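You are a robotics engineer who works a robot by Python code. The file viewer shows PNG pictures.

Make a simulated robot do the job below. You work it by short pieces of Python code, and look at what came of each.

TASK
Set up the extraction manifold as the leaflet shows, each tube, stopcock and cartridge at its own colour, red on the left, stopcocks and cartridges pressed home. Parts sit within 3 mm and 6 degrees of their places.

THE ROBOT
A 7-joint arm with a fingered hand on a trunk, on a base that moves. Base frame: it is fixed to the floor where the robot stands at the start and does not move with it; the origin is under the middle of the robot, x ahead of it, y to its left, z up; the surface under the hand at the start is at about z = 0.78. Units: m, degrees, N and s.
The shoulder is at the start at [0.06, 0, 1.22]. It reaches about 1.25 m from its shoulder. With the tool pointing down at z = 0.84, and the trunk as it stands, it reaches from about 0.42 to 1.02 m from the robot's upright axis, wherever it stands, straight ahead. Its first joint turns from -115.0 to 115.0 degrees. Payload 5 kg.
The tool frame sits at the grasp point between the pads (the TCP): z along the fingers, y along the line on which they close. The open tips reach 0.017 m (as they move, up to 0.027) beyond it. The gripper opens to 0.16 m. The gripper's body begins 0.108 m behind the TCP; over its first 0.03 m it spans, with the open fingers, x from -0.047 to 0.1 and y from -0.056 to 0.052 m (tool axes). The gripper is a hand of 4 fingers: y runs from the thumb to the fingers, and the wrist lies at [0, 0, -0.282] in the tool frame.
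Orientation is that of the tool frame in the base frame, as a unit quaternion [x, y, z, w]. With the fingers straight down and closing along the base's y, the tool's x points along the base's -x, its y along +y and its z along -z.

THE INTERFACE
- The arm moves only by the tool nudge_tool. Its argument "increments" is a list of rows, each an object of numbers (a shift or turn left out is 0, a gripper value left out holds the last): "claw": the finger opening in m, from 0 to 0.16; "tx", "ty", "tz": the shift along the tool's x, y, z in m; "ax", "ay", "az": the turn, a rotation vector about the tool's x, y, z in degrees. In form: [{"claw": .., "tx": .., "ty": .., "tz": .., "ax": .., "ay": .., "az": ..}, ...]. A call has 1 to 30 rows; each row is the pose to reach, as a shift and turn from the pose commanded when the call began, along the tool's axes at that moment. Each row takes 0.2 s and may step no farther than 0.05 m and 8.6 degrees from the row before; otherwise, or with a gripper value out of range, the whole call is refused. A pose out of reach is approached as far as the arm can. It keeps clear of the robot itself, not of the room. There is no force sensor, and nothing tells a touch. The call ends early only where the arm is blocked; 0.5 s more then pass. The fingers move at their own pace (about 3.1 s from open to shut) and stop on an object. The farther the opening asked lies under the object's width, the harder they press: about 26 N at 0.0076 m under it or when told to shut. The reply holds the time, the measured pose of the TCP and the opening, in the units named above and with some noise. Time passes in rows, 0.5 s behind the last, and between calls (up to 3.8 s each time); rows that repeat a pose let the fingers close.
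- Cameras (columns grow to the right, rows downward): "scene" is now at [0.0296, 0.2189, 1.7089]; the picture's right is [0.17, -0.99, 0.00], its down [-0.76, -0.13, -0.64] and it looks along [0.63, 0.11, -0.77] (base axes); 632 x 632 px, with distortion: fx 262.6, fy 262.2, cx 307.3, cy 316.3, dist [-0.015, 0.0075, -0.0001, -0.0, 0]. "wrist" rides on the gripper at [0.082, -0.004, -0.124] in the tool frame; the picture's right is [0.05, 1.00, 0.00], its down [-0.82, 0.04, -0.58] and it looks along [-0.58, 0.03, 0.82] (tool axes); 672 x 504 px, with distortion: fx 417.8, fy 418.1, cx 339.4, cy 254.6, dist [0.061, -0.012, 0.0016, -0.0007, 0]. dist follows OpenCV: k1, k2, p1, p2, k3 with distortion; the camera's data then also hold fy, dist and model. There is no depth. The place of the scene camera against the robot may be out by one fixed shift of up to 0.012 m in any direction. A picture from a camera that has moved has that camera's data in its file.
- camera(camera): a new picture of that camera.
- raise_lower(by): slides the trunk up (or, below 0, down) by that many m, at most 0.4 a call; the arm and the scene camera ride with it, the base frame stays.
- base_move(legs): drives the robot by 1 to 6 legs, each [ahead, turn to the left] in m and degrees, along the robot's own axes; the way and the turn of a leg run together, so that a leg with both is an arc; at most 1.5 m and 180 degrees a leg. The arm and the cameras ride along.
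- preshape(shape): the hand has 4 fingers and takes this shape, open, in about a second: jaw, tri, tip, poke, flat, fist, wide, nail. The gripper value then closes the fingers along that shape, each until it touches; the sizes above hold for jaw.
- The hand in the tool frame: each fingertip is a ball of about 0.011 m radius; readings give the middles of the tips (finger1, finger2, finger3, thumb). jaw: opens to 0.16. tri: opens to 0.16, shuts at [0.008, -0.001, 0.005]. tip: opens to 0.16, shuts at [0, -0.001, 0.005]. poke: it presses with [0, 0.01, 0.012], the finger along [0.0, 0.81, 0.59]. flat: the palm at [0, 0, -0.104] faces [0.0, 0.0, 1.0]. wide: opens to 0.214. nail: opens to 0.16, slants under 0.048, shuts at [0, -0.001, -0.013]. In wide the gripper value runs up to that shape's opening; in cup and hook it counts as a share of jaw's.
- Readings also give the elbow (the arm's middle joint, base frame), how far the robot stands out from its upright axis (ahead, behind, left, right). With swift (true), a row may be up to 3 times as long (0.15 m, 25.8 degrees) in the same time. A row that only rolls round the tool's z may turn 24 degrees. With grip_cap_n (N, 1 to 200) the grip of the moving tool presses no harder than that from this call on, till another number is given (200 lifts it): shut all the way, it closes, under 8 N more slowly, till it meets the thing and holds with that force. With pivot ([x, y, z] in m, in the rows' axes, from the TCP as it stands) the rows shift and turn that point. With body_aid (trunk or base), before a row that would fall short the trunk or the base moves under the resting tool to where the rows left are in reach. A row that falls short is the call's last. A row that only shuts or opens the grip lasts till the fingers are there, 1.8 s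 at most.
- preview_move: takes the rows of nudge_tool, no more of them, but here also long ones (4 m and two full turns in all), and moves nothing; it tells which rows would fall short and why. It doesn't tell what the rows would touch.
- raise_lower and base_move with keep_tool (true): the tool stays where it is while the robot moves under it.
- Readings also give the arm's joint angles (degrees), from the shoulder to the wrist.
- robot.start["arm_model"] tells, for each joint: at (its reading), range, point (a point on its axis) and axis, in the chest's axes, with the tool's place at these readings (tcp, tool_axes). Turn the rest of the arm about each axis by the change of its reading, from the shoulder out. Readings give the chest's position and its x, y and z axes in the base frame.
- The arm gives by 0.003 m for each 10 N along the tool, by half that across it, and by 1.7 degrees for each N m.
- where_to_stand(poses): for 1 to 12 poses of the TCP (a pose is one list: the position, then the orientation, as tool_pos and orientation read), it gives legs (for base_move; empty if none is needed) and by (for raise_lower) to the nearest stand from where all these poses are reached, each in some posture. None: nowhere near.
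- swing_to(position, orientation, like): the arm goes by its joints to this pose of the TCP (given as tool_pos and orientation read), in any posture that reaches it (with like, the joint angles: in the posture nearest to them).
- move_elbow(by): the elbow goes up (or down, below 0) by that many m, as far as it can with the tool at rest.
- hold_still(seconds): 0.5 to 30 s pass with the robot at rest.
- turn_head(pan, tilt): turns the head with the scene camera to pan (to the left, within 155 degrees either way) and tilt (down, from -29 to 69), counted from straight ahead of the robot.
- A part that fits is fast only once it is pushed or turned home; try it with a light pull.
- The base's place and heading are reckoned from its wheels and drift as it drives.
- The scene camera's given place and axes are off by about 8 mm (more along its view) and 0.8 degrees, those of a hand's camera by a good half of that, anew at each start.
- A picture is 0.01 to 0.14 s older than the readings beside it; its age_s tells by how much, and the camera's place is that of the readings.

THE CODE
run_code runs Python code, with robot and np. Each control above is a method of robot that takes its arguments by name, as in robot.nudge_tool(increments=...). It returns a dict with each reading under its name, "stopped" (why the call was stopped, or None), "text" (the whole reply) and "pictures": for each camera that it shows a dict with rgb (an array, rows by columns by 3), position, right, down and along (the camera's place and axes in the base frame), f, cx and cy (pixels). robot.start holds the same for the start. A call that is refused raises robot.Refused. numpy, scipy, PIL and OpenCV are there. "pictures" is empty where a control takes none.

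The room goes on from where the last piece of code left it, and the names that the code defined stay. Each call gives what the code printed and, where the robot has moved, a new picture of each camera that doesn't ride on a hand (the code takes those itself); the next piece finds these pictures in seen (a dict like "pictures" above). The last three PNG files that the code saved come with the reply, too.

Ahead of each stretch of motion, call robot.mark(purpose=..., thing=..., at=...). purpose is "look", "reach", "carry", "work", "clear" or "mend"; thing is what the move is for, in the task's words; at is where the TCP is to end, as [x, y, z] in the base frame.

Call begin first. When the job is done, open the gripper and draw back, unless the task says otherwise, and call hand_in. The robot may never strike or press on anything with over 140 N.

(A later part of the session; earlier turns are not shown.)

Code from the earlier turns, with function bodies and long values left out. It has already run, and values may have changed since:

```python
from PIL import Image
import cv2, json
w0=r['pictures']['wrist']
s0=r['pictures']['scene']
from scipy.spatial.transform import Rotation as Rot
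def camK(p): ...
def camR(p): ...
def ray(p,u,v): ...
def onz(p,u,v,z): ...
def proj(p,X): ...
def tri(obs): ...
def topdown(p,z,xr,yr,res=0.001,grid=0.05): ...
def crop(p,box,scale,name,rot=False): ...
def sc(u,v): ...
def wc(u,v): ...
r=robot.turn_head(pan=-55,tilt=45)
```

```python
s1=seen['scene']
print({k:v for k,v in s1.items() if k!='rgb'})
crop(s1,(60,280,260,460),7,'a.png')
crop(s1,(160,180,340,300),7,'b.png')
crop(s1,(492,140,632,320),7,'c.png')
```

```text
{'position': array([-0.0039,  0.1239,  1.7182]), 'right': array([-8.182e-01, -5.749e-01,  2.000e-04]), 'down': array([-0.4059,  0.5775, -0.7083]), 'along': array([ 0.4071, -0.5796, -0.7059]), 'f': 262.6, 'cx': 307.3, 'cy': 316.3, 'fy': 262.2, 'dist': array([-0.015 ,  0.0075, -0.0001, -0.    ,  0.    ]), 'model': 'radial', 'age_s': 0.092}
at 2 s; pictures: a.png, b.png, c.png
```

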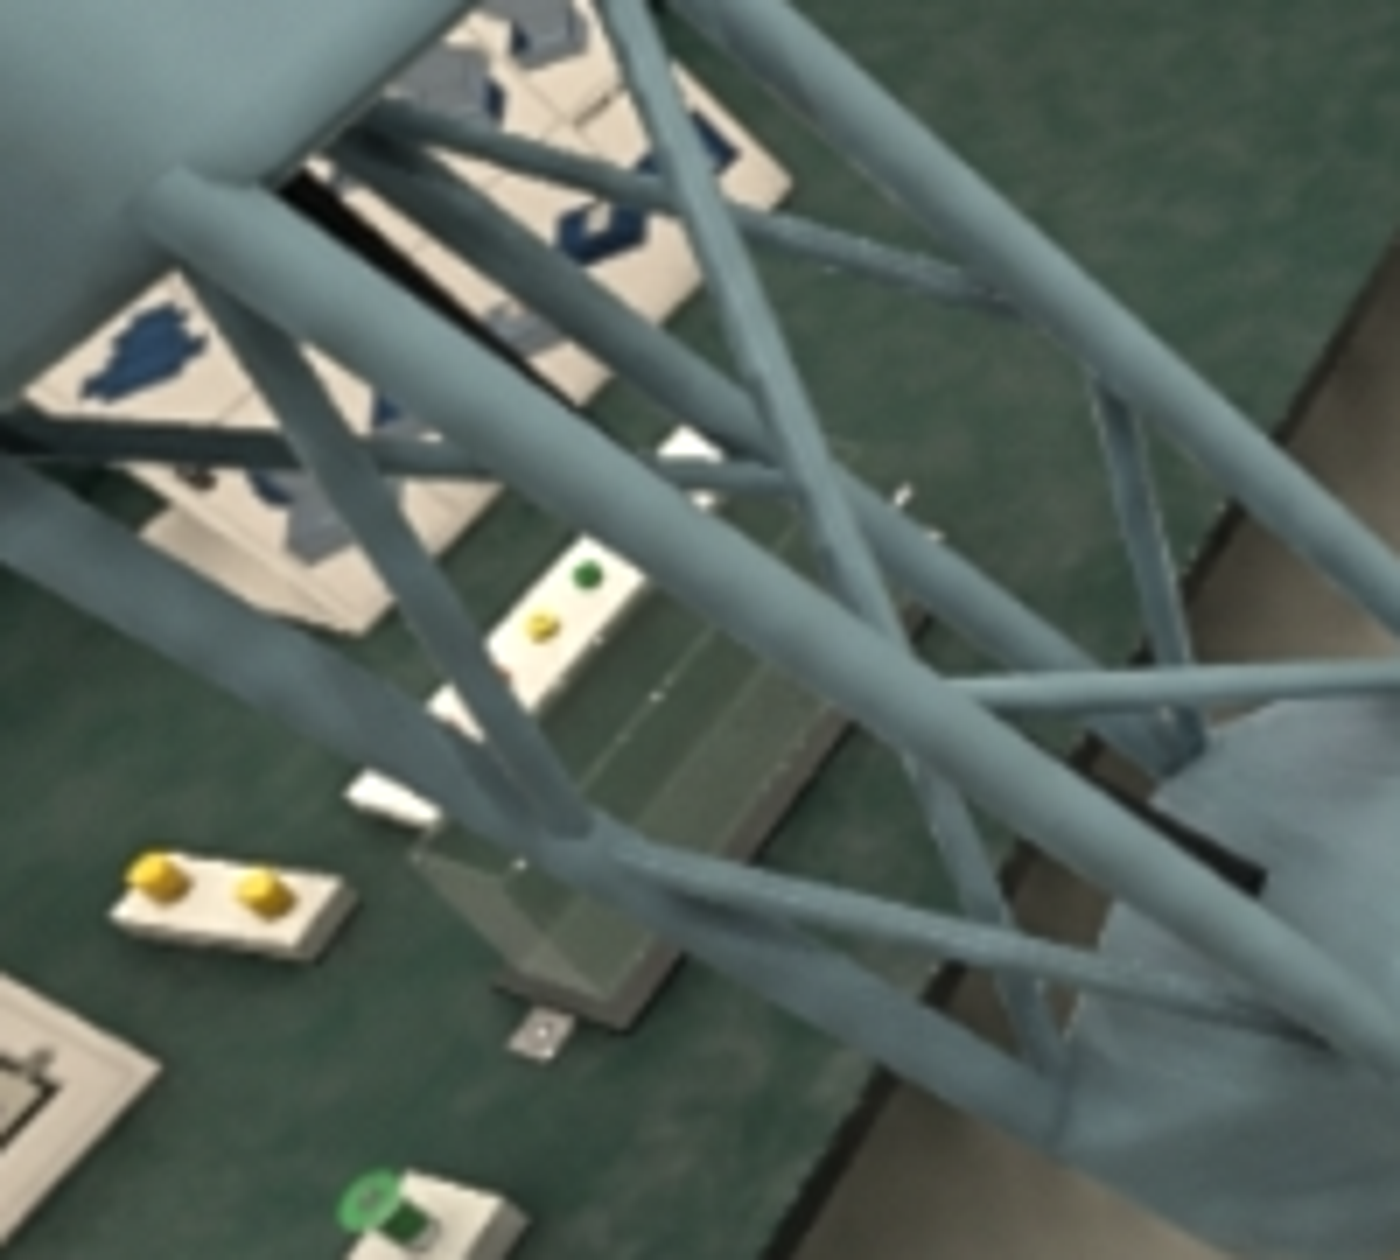

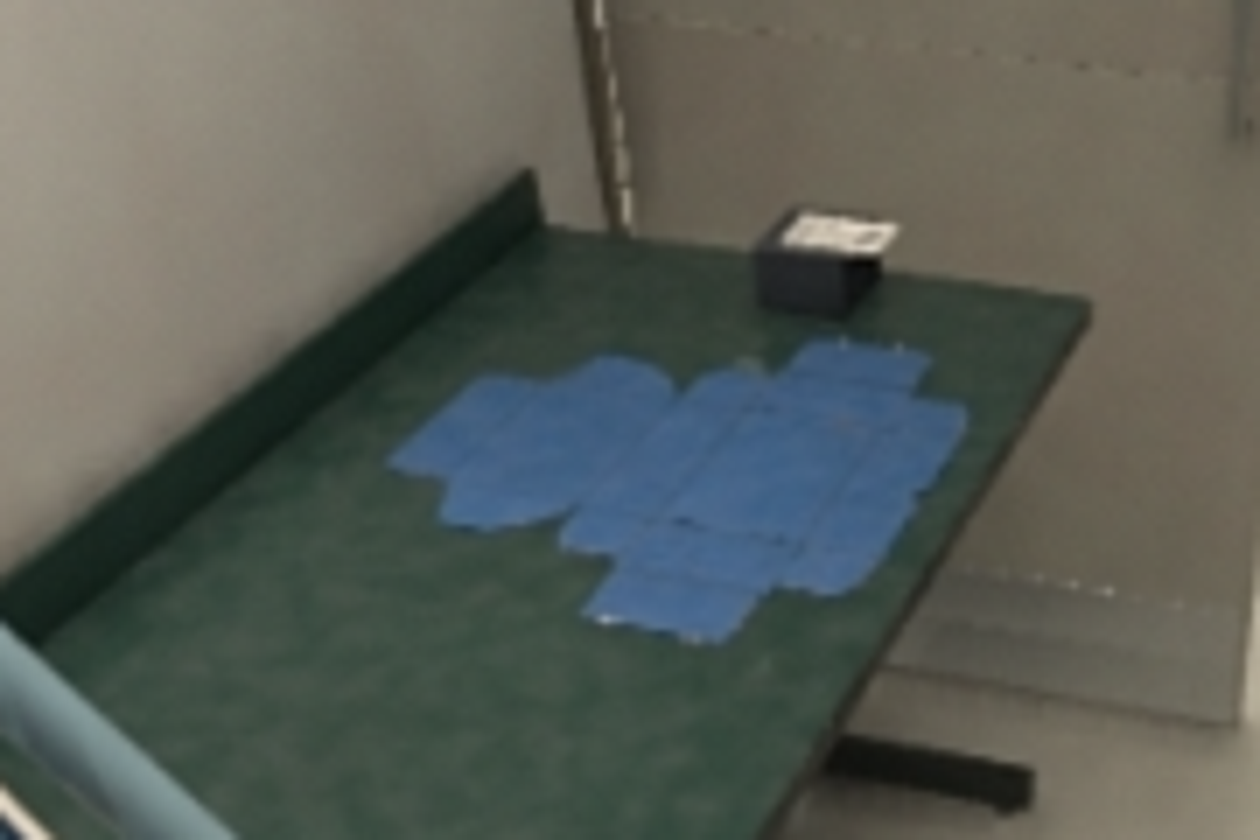

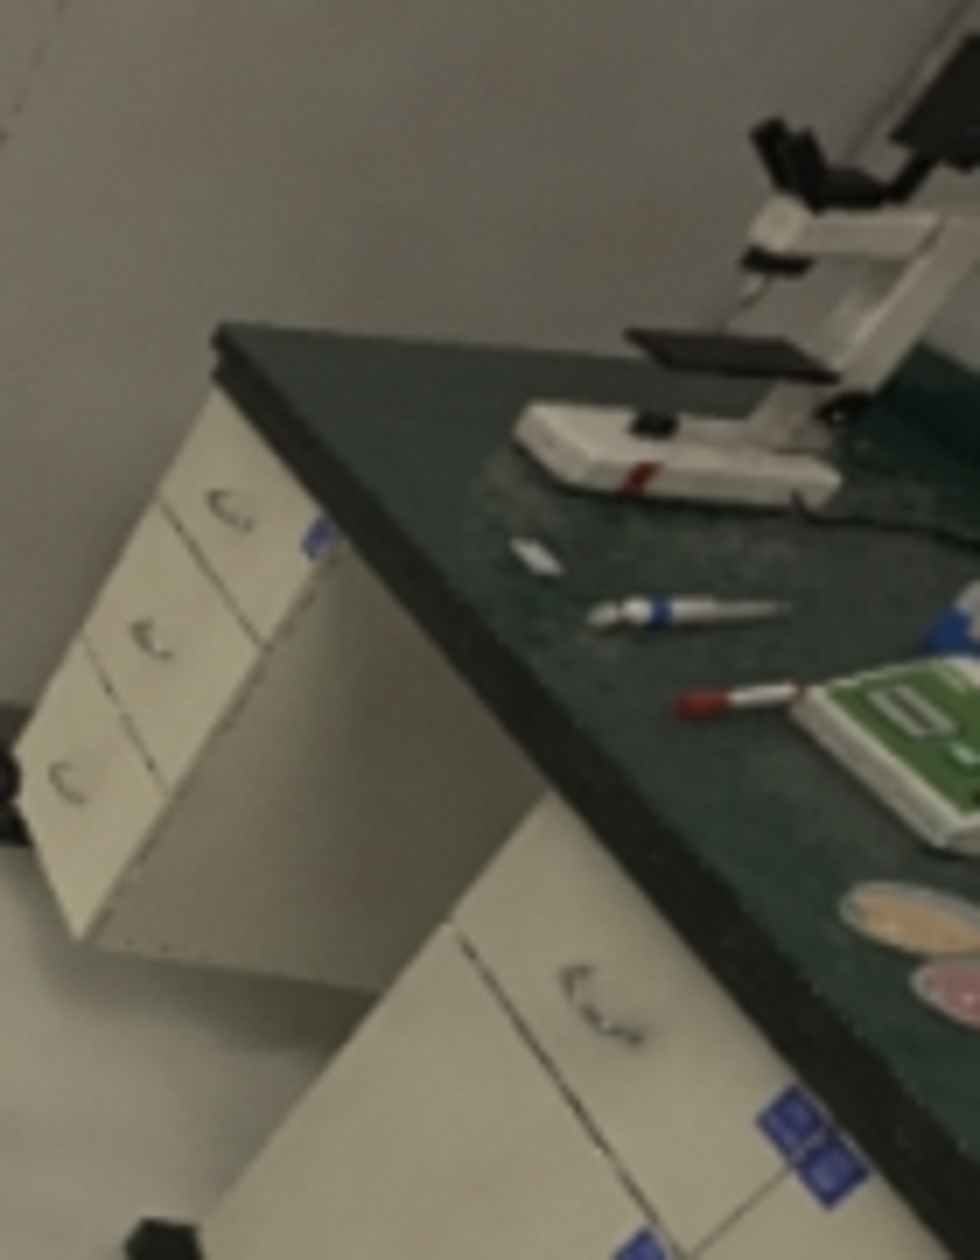

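```python
r=robot.turn_head(pan=95,tilt=42)
print(r['head pan, tilt'])
```

```text
[95.0, 42.0]
at 4 s; pictures: scene
```

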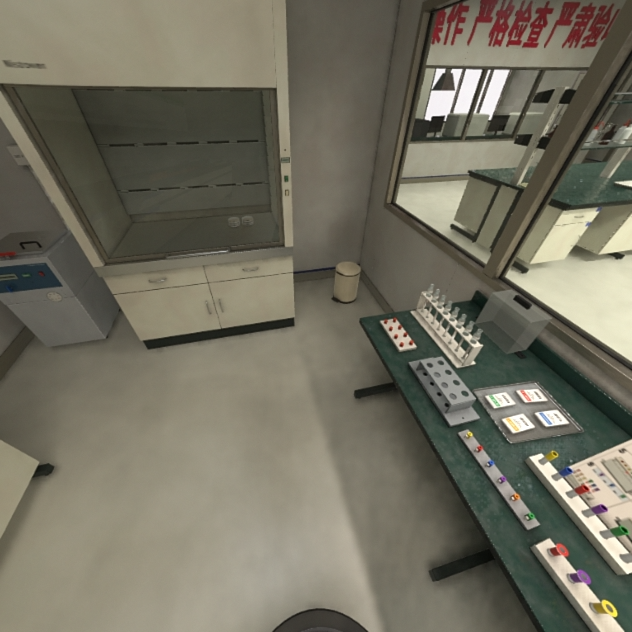

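```python
s2=seen['scene']
crop(s2,(432,380,632,632),6,'a.png')
crop(s2,(352,270,592,450),6,'b.png')
r=robot.turn_head(pan=155,tilt=38)
print(r['head pan, tilt'])
```

```text
[154.7, 38.1]
at 6 s; pictures: scene, a.png, b.png
```

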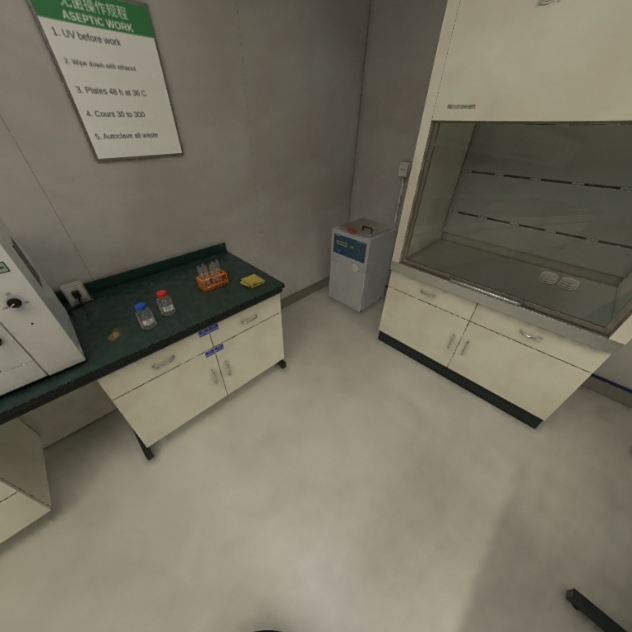

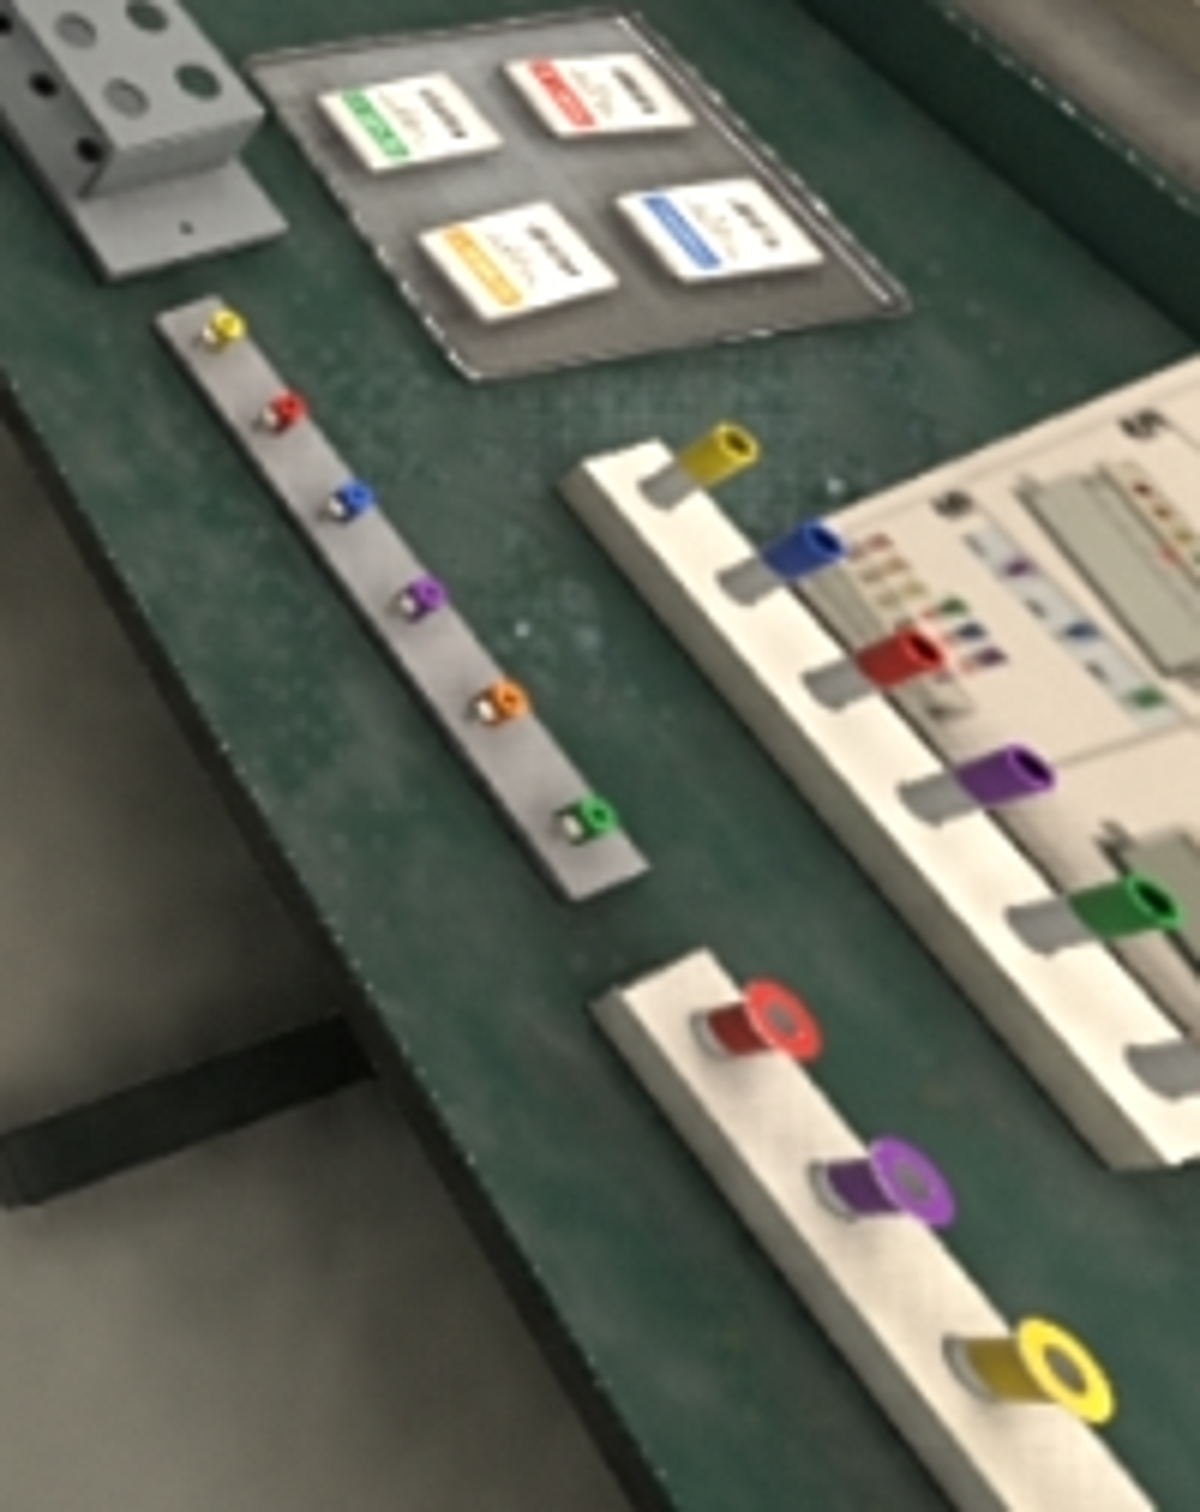

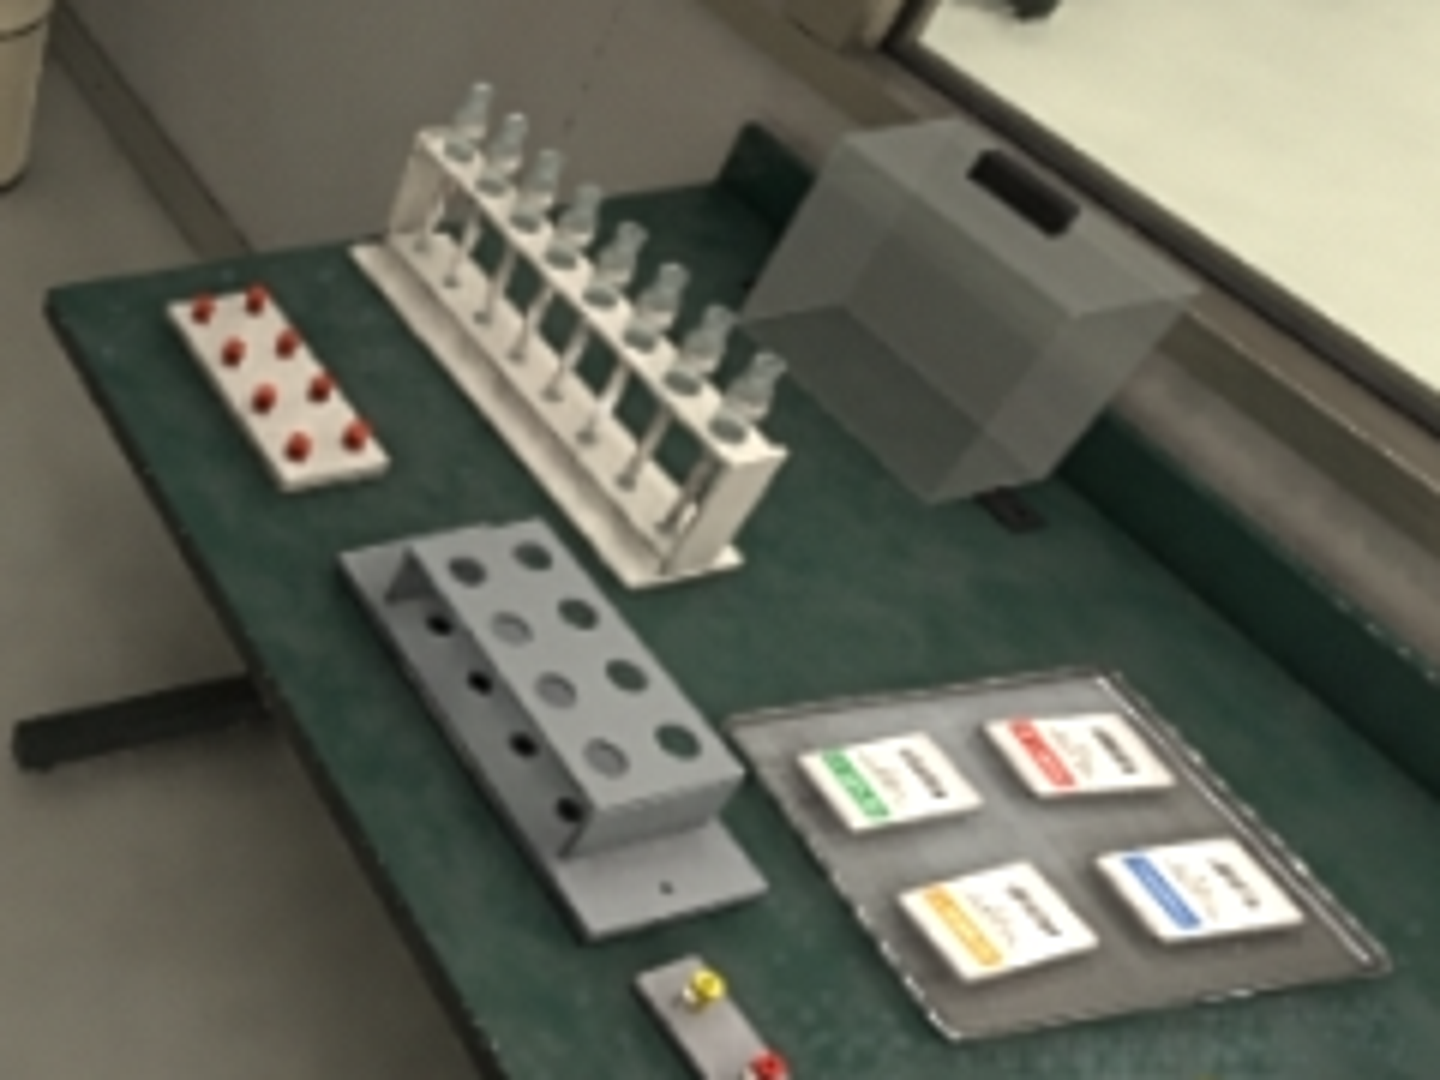

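```python
s3=seen['scene']
crop(s3,(60,230,300,370),6,'a.png')
r=robot.turn_head(pan=25,tilt=40)
print(r['head pan, tilt'])
```

```text
[25.1, 40.1]
at 9 s; pictures: scene, a.png
```

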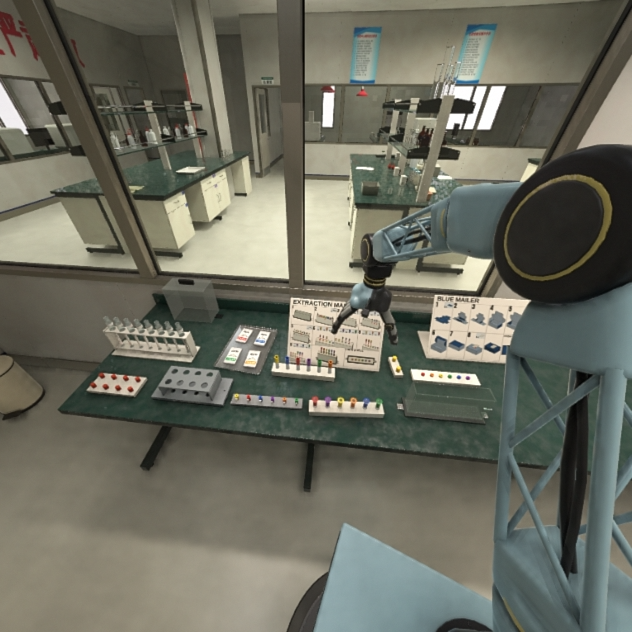

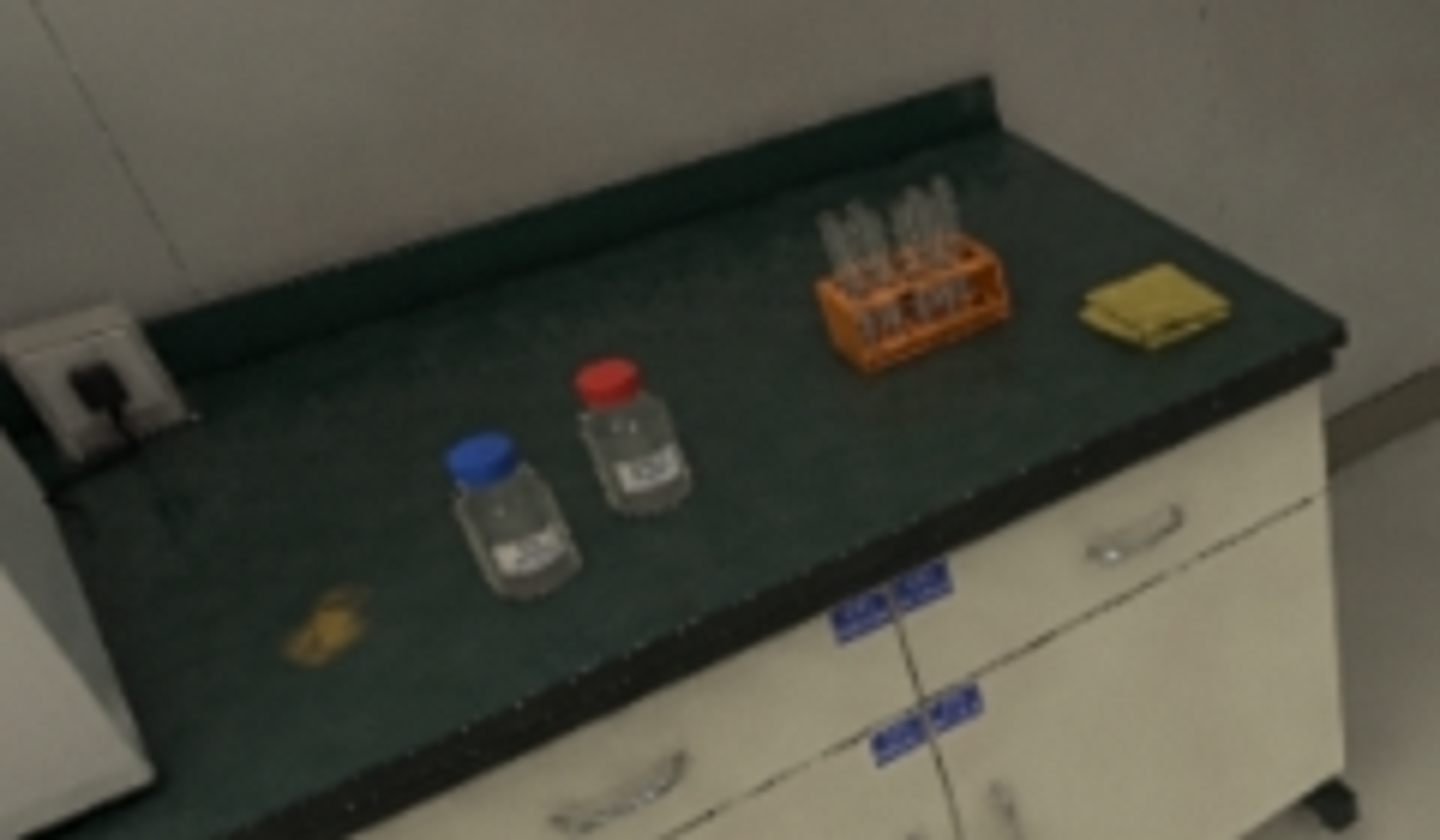

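```python
s4=seen['scene']
crop(s4,(220,280,520,440),5,'a.png')
Image.fromarray(topdown(s4,0.78,(0.35,1.4),(-0.5,1.0),0.001,0.1)).save('b.png')
print(tri([(s4,383,301),(w0,297.5,452.5)]))
for u,v in [(290,297),(288,364),(378,371),(383,301)]: print(onz(s4,u,v,0.78), onz(s4,u,v,1.0))
```

```text
(array([0.86172936, 0.31604472, 1.12987233]), [array([1.4, 2.9]), array([10.5, 16.1])])
[1.17255616 0.89670972 0.78      ] [0.90761337 0.74564777 1.        ]
[0.70389781 0.65857703 0.78      ] [0.54788775 0.56286551 1.        ]
[0.83933613 0.27334815 0.78      ] [0.65184543 0.26717742 1.        ]
[1.37357437 0.3705279  0.78      ] [1.06190785 0.34176917 1.        ]
at 9 s; pictures: a.png, b.png
```

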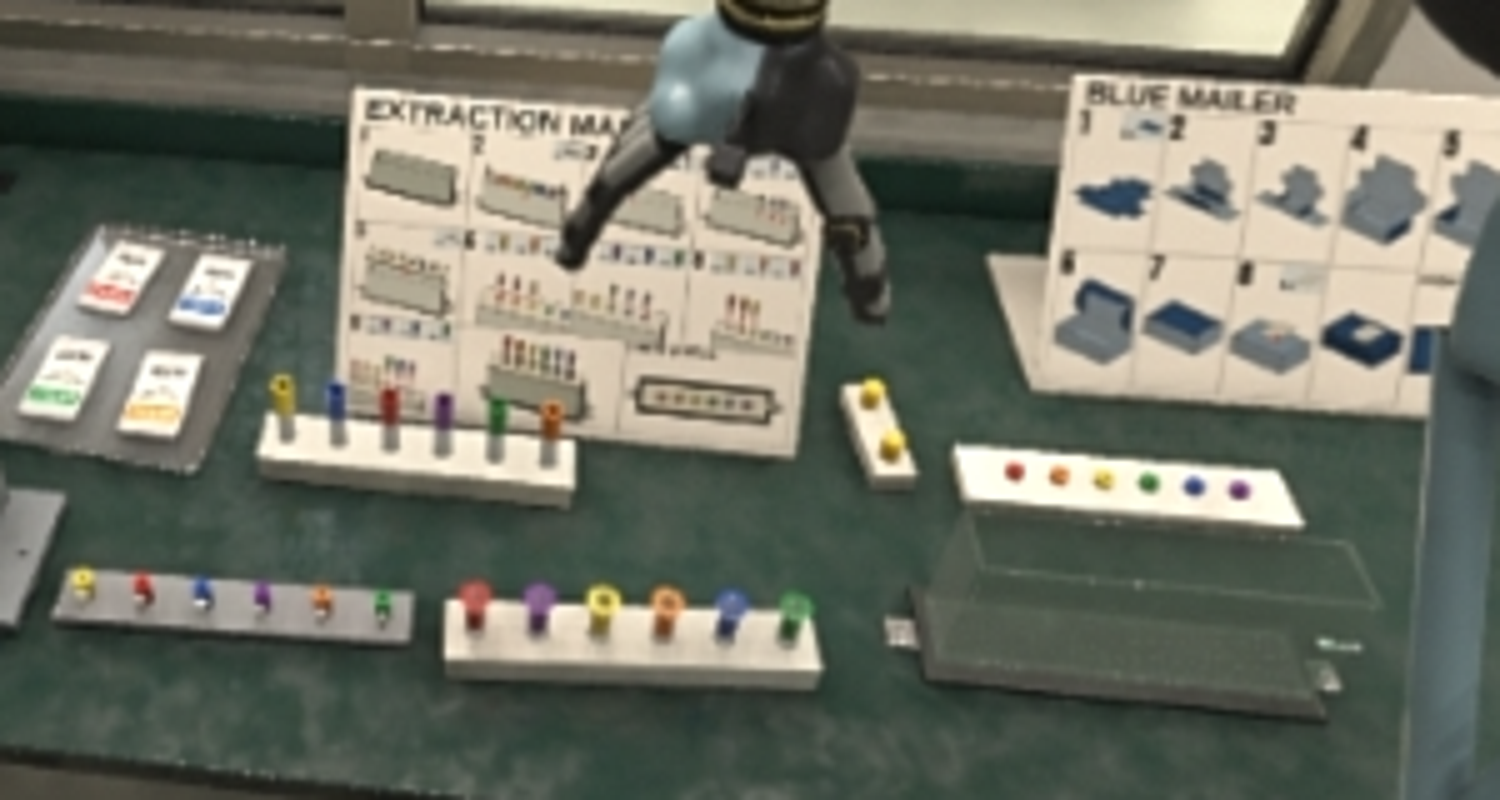

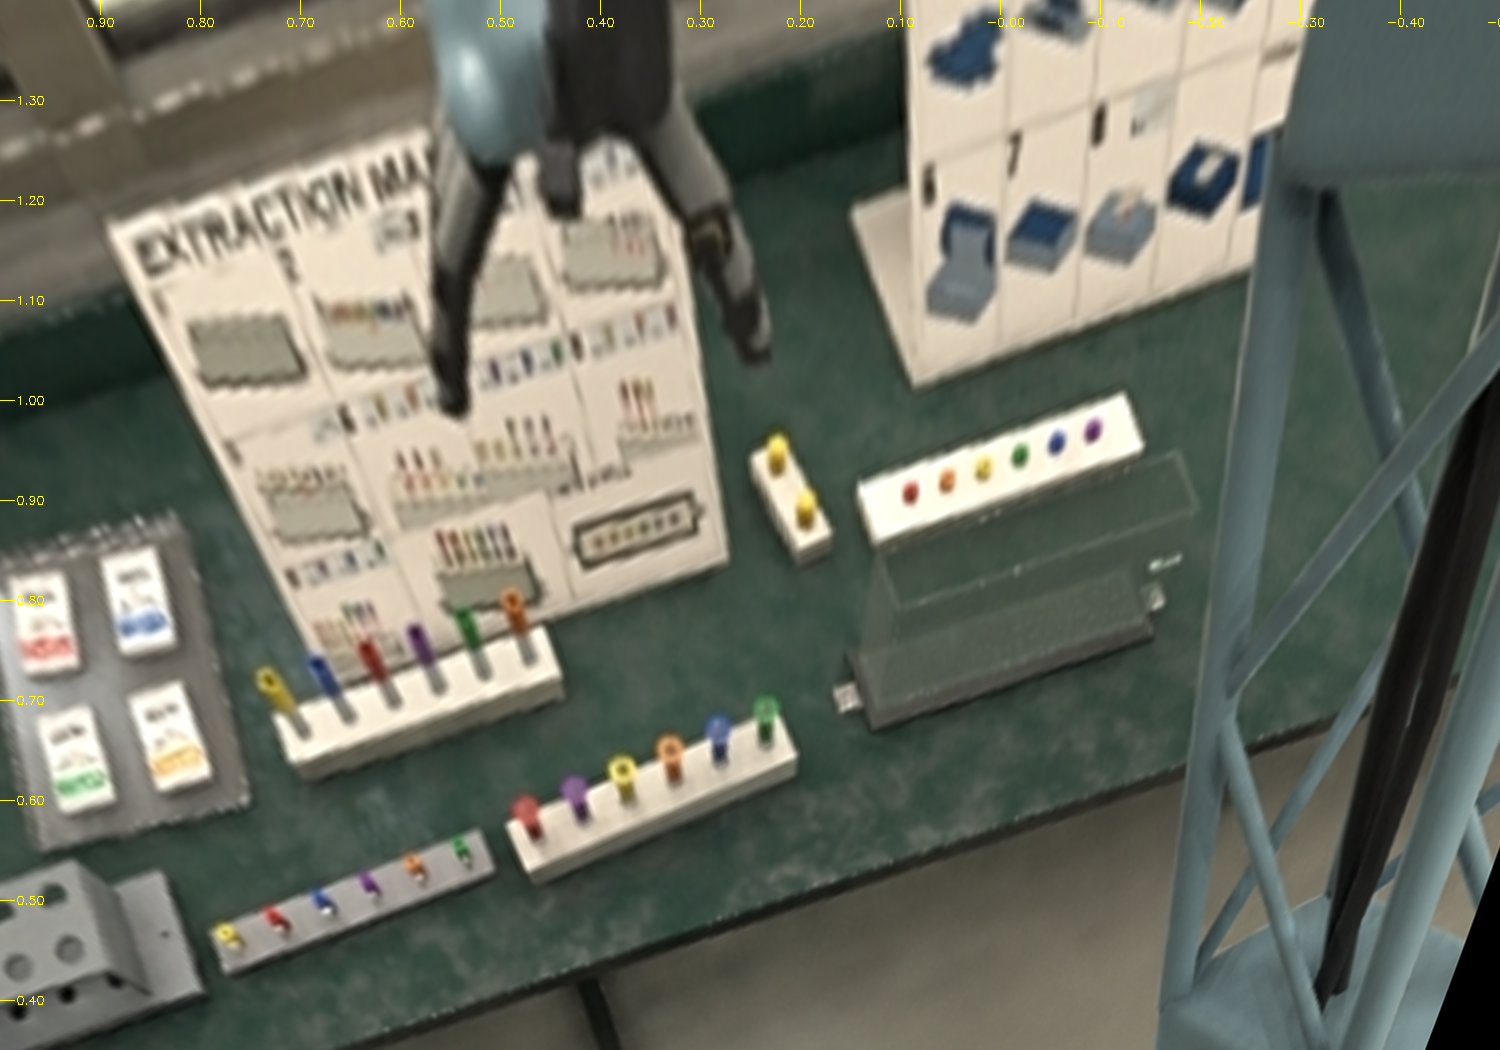

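```python
from scipy.spatial.transform import Slerp
R0=Rot.from_quat([0,1,0,0])
def Rz(a): return Rot.from_euler('z',a,degrees=True)
def Rdown(yaw,tilt=0,roll=0):
    # yaw: heading in which the hand camera looks; tilt>0: fingers lean toward that heading
    return Rz(yaw)*Rot.from_euler('y',-tilt,degrees=True)*Rot.from_euler('x',roll,degrees=True)*R0
class S: pass
st=S(); st.p=np.array(robot.start['tool_pos'],float); st.R=Rot.from_quat(robot.start['orientation']); st.claw=0.16; st.last=robot.start
def torows(poses):
    rows=[]
    for p,R,c in poses:
        t=st.R.inv().apply(np.array(p)-st.p); a=(st.R.inv()*R).as_rotvec(degrees=True)
        d=dict(tx=float(t[0]),ty=float(t[1]),tz=float(t[2]),ax=float(a[0]),ay=float(a[1]),az=float(a[2]))
        if c is not None: d['claw']=float(np.clip(c,0,0.16))
        rows.append(d)
    return rows
def plan(wps,v=0.04,w=7.5,blend=0.03,ease=True,vend=None):
    # wps: list of (p,R,claw); rounded corners, eased ends
    P=[st.p]+[np.array(x[0],float) for x in wps]
    Rs=[st.R]
    for x in wps: Rs.append(x[1] if x[1] is not None else Rs[-1])
    C=[st.claw]
    for x in wps: C.append(x[2] if len(x)>2 and x[2] is not None else C[-1])
    vs=[x[3] if len(x)>3 else v for x in wps]
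    L=[max(np.linalg.norm(P[i+1]-P[i])/vs[i],np.degrees((Rs[i].inv()*Rs[i+1]).magnitude())/w,1e-3) for i in range(len(wps))]
    T=np.r_[0,np.cumsum(L)]; sl=Slerp(T,Rot.concatenate(Rs))
    def pos(t):
        p=np.array([np.interp(t,T,[q[k] for q in P]) for k in range(3)])
        for i in range(1,len(P)-1):
            v0=(P[i]-P[i-1])/L[i-1]; v1=(P[i+1]-P[i])/L[i]
            h=min(blend/max(np.linalg.norm(v0),np.linalg.norm(v1),1e-6),L[i-1]/2,L[i]/2)
            if h>1e-6 and abs(t-T[i])<h:
                p=P[i]+v0*(t-T[i])+(v1-v0)*(t-T[i]+h)**2/(4*h)
        return p
    tot=T[-1]
    n=int(np.ceil(tot+(1.0 if ease and tot>1.5 else 0)))
    n=max(n,1)
    sp=np.ones(n)
    if ease and n>=3: sp[0]=0.55; sp[-1]=0.45
    ts=np.cumsum(sp)/sp.sum()*tot
    out=[]
    for t in ts:
        t=min(t,tot); out.append((pos(t),sl(t),float(np.interp(t,T,C))))
    return out
def send(poses,quiet=False,**kw):
    r=None
    for i in range(0,len(poses),30):
        ch=poses[i:i+30]
        r=robot.nudge_tool(increments=torows(ch),**kw)
        st.last=r
        if r['stopped']:
            print('STOPPED',r['stopped']); print(r['text'])
            st.p=np.array(r['tool_pos']); st.R=Rot.from_quat(r['orientation']); return r
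        st.p=np.array(ch[-1][0],float); st.R=ch[-1][1]
        for q in ch:
            if q[2] is not None: st.claw=q[2]
    if not quiet: rep(r)
    return r
def rep(r):
    e=np.array(r['tool_pos'])-st.p; a=(Rot.from_quat(r['orientation'])*st.R.inv()).as_rotvec(degrees=True)
    print('t',r['t'],'pos',r['tool_pos'],'err mm',np.round(e*1000,1),'deg',np.round(a,2),'w',r['width'],'j',r['joint angles'])
def go(wps,v=0.04,w=7.5,blend=0.03,ease=True,**kw): return send(plan(wps,v,w,blend,ease),**kw)
def prev(wps):
    r=robot.preview_move(increments=torows([(x[0],x[1],None) for x in wps])); print(r['text']); return r
pics={}
def shot(name,cam='wrist'):
    r=robot.camera(camera=cam); p=dict(r['pictures'][cam])
    for k in ['tool_pos','orientation','fingertips','width']:
        p[k]=r.get(k,st.last.get(k))
    p['cmd']=(st.p.copy(),st.R)
    pics[name]=p; return p
def show(p,name,scale=2,rot=True):
    im=Image.fromarray(p['rgb']); im=im.resize((int(im.width*scale),int(im.height*scale)),Image.BICUBIC)
    if rot: im=im.rotate(180)
    im.save(name)
print(robot.camera(camera='wrist').keys())
prev([([0.97,0.22,1.17],Rdown(62,8,0))])
```

```text
dict_keys(['stopped', 'text', 'taken', 'pictures'])
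every row is in reach
fingertips at the last pose, as now bent (base frame): [[0.877, 0.237, 1.16], [0.891, 0.264, 1.164], [0.905, 0.29, 1.168], [1.052, 0.178, 1.167]]
at 9 s; pictures: scene
```

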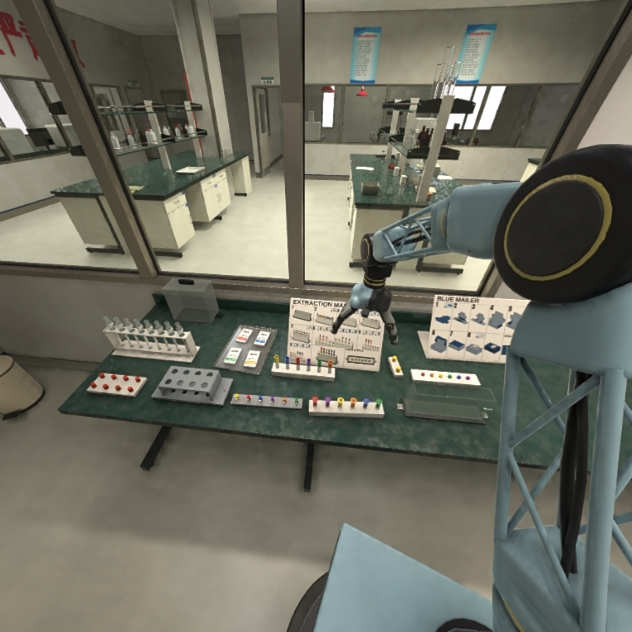

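```python
tgt=[0.99,0.20,1.18]; Rt=Rdown(72,5,0)
r=prev([(tgt,Rt)])
if 'every row is in reach' in r['text']:
    robot.mark(purpose='look',thing='tube rack of the manifold, behind the leaflet',at=tgt)
    go([(tgt,Rt)])
    p=shot('look1'); show(p,'a.png')
```

```text
would fall short: row 1 (row 1: the arm is stretched; short by 0.008 m and 2.0 degrees; the last pose is in reach with the trunk moved by 0.05 m; with body_aid the robot looks for a place from which the rows are in reach)
fingertips at the last pose, as now bent (base frame): [[0.895, 0.2, 1.171], [0.905, 0.229, 1.174], [0.914, 0.257, 1.177], [1.078, 0.172, 1.177]]
at 9 s; pictures: scene
```

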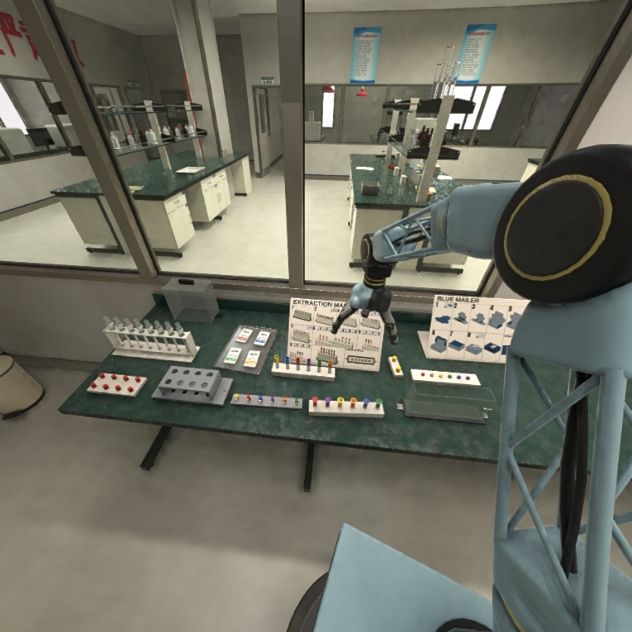

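```python
tgt=[0.975,0.20,1.16]; Rt=Rdown(68,6,0)
r=prev([(tgt,Rt)])
if 'every row is in reach' in r['text']:
    robot.mark(purpose='look',thing='tube rack of the manifold, behind the leaflet',at=tgt)
    go([(tgt,Rt)])
    p=shot('look1'); show(p,'a.png')
```

```text
every row is in reach
fingertips at the last pose, as now bent (base frame): [[0.881, 0.207, 1.151], [0.892, 0.235, 1.154], [0.903, 0.263, 1.157], [1.061, 0.166, 1.157]]
t 11.4 pos [0.9737, 0.1987, 1.1594] err mm [-1.3 -1.3 -0.6] deg [ 0.14  0.15 -0.04] w 0.1601 j [-4.3, 62.0, 23.3, 32.8, -15.5, 83.8, -141.7]
at 11 s; pictures: scene, a.png
```

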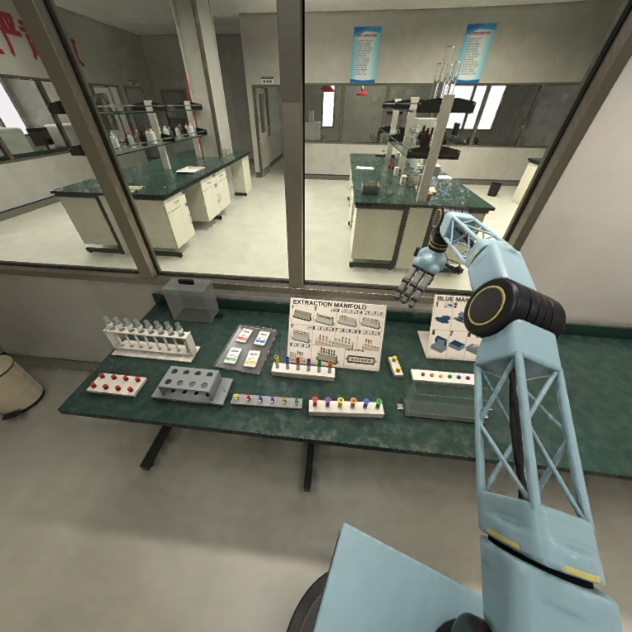

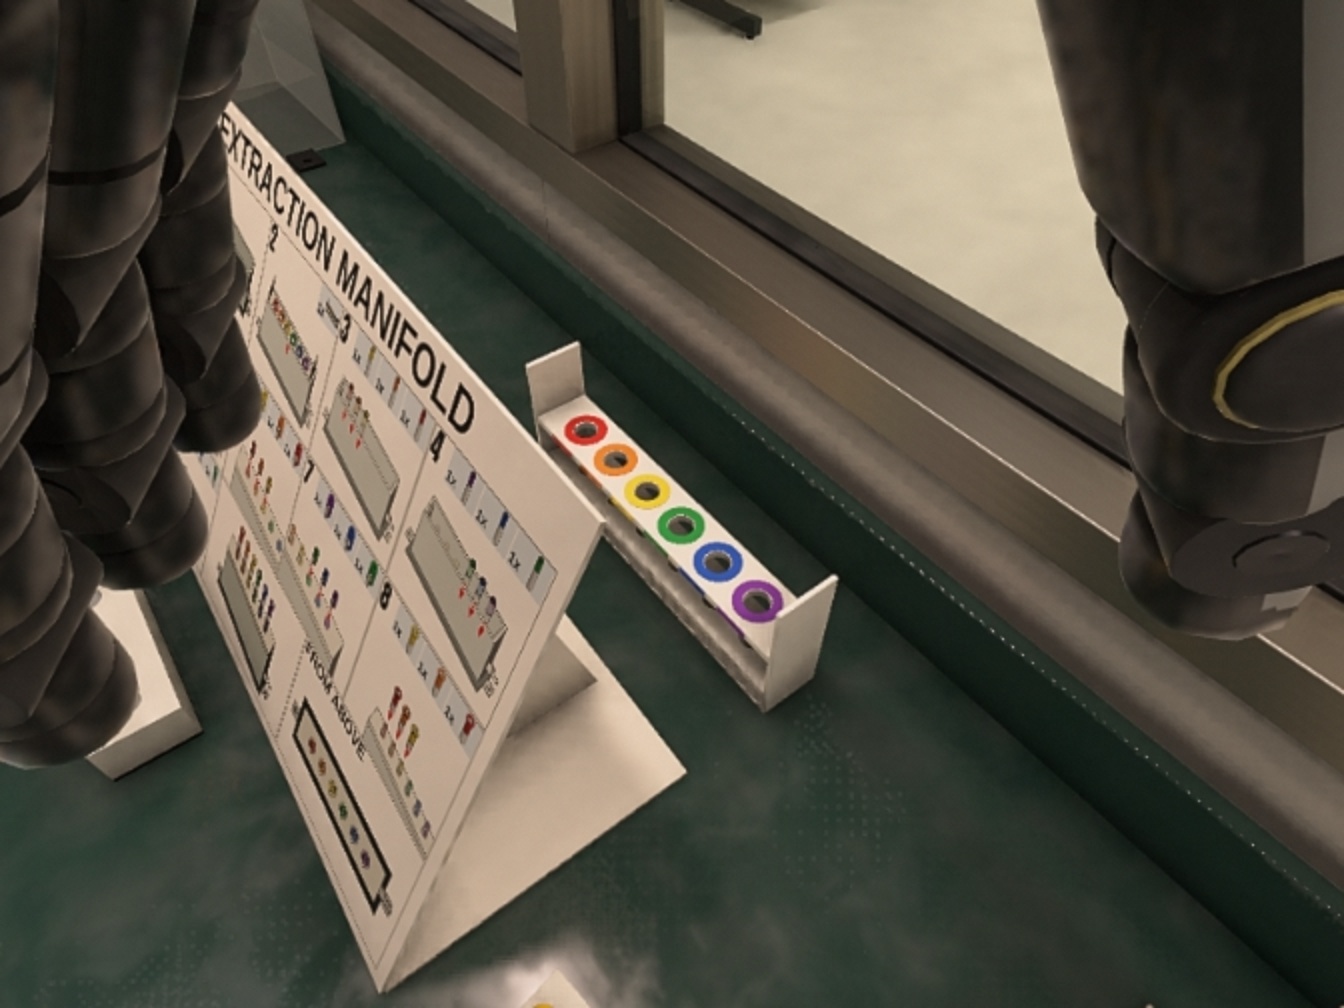

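```python
def rp(u,v,s=2): return (671-((u+0.5)/s-0.5),503-((v+0.5)/s-0.5))
L1=pics['look1']; s5=seen['scene']
for n,u,v in [('rack base near-left',766,712),('rack base near-right',812,680),('leaf bottom right',383,992),('leaf base back',686,771),('backsplash foot',1000,760),('backsplash foot2',600,360),('tube holder corner',201,733)]:
    print(n,onz(L1,*rp(u,v),0.78))
for z in (0.86,0.87,0.88,0.89,0.9):
    print(z,[np.round(onz(L1,*rp(u,v),z)[:2],4) for u,v in [(779,615),(835,576),(526,364),(578,342)]])
for z in (0.83,0.84,0.85):
    print(z,[np.round(onz(L1,*rp(u,v),z)[:2],4) for u,v in [(586,431),(758,602)]])
print(tri([(L1,*rp(604,524)),(w0,297.5,452.5)]))
print(tri([(L1,*rp(383,992)),(w0,*wc(558,397))]))
crop(L1,(240,130,430,350),7,'a.png',True)
crop(s5,(280,290,400,380),12,'b.png')
```

```text
rack base near-left [1.08883604 0.32403709 0.78      ]
rack base near-right [1.12659862 0.33520937 0.78      ]
leaf bottom right [0.84212477 0.24730584 0.78      ]
leaf base back [1.02719867 0.30422976 0.78      ]
backsplash foot [1.21077442 0.2499267  0.78      ]
backsplash foot2 [1.08593587 0.69424255 0.78      ]
tube holder corner [0.75241834 0.42672633 0.78      ]
0.86 [array([1.0973, 0.343 ]), array([1.1409, 0.3577]), array([1.0083, 0.6127]), array([1.0527, 0.6257])]
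0.87 [array([1.0936, 0.3373]), array([1.1362, 0.3516]), array([1.0067, 0.6005]), array([1.0501, 0.6132])]
0.88 [array([1.0899, 0.3316]), array([1.1314, 0.3456]), array([1.0052, 0.5883]), array([1.0474, 0.6007])]
0.89 [array([1.0862, 0.326 ]), array([1.1266, 0.3396]), array([1.0036, 0.5761]), array([1.0448, 0.5881])]
0.9 [array([1.0824, 0.3203]), array([1.1218, 0.3336]), array([1.002 , 0.5639]), array([1.0421, 0.5756])]
0.83 [array([1.0382, 0.5583]), array([1.0999, 0.3732])]
0.84 [array([1.0361, 0.5481]), array([1.0964, 0.3672])]
0.85 [array([1.034, 0.538]), array([1.0928, 0.3613])]
(array([0.98816341, 0.29881249, 1.04379919]), [array([-0.9,  5.8]), array([-2.6, -3.5])])
(array([0.84340167, 0.25126834, 0.77790478]), [array([-1.4,  4.3]), array([-2.4, -1.5])])
at 11 s; pictures: a.png, b.png
```

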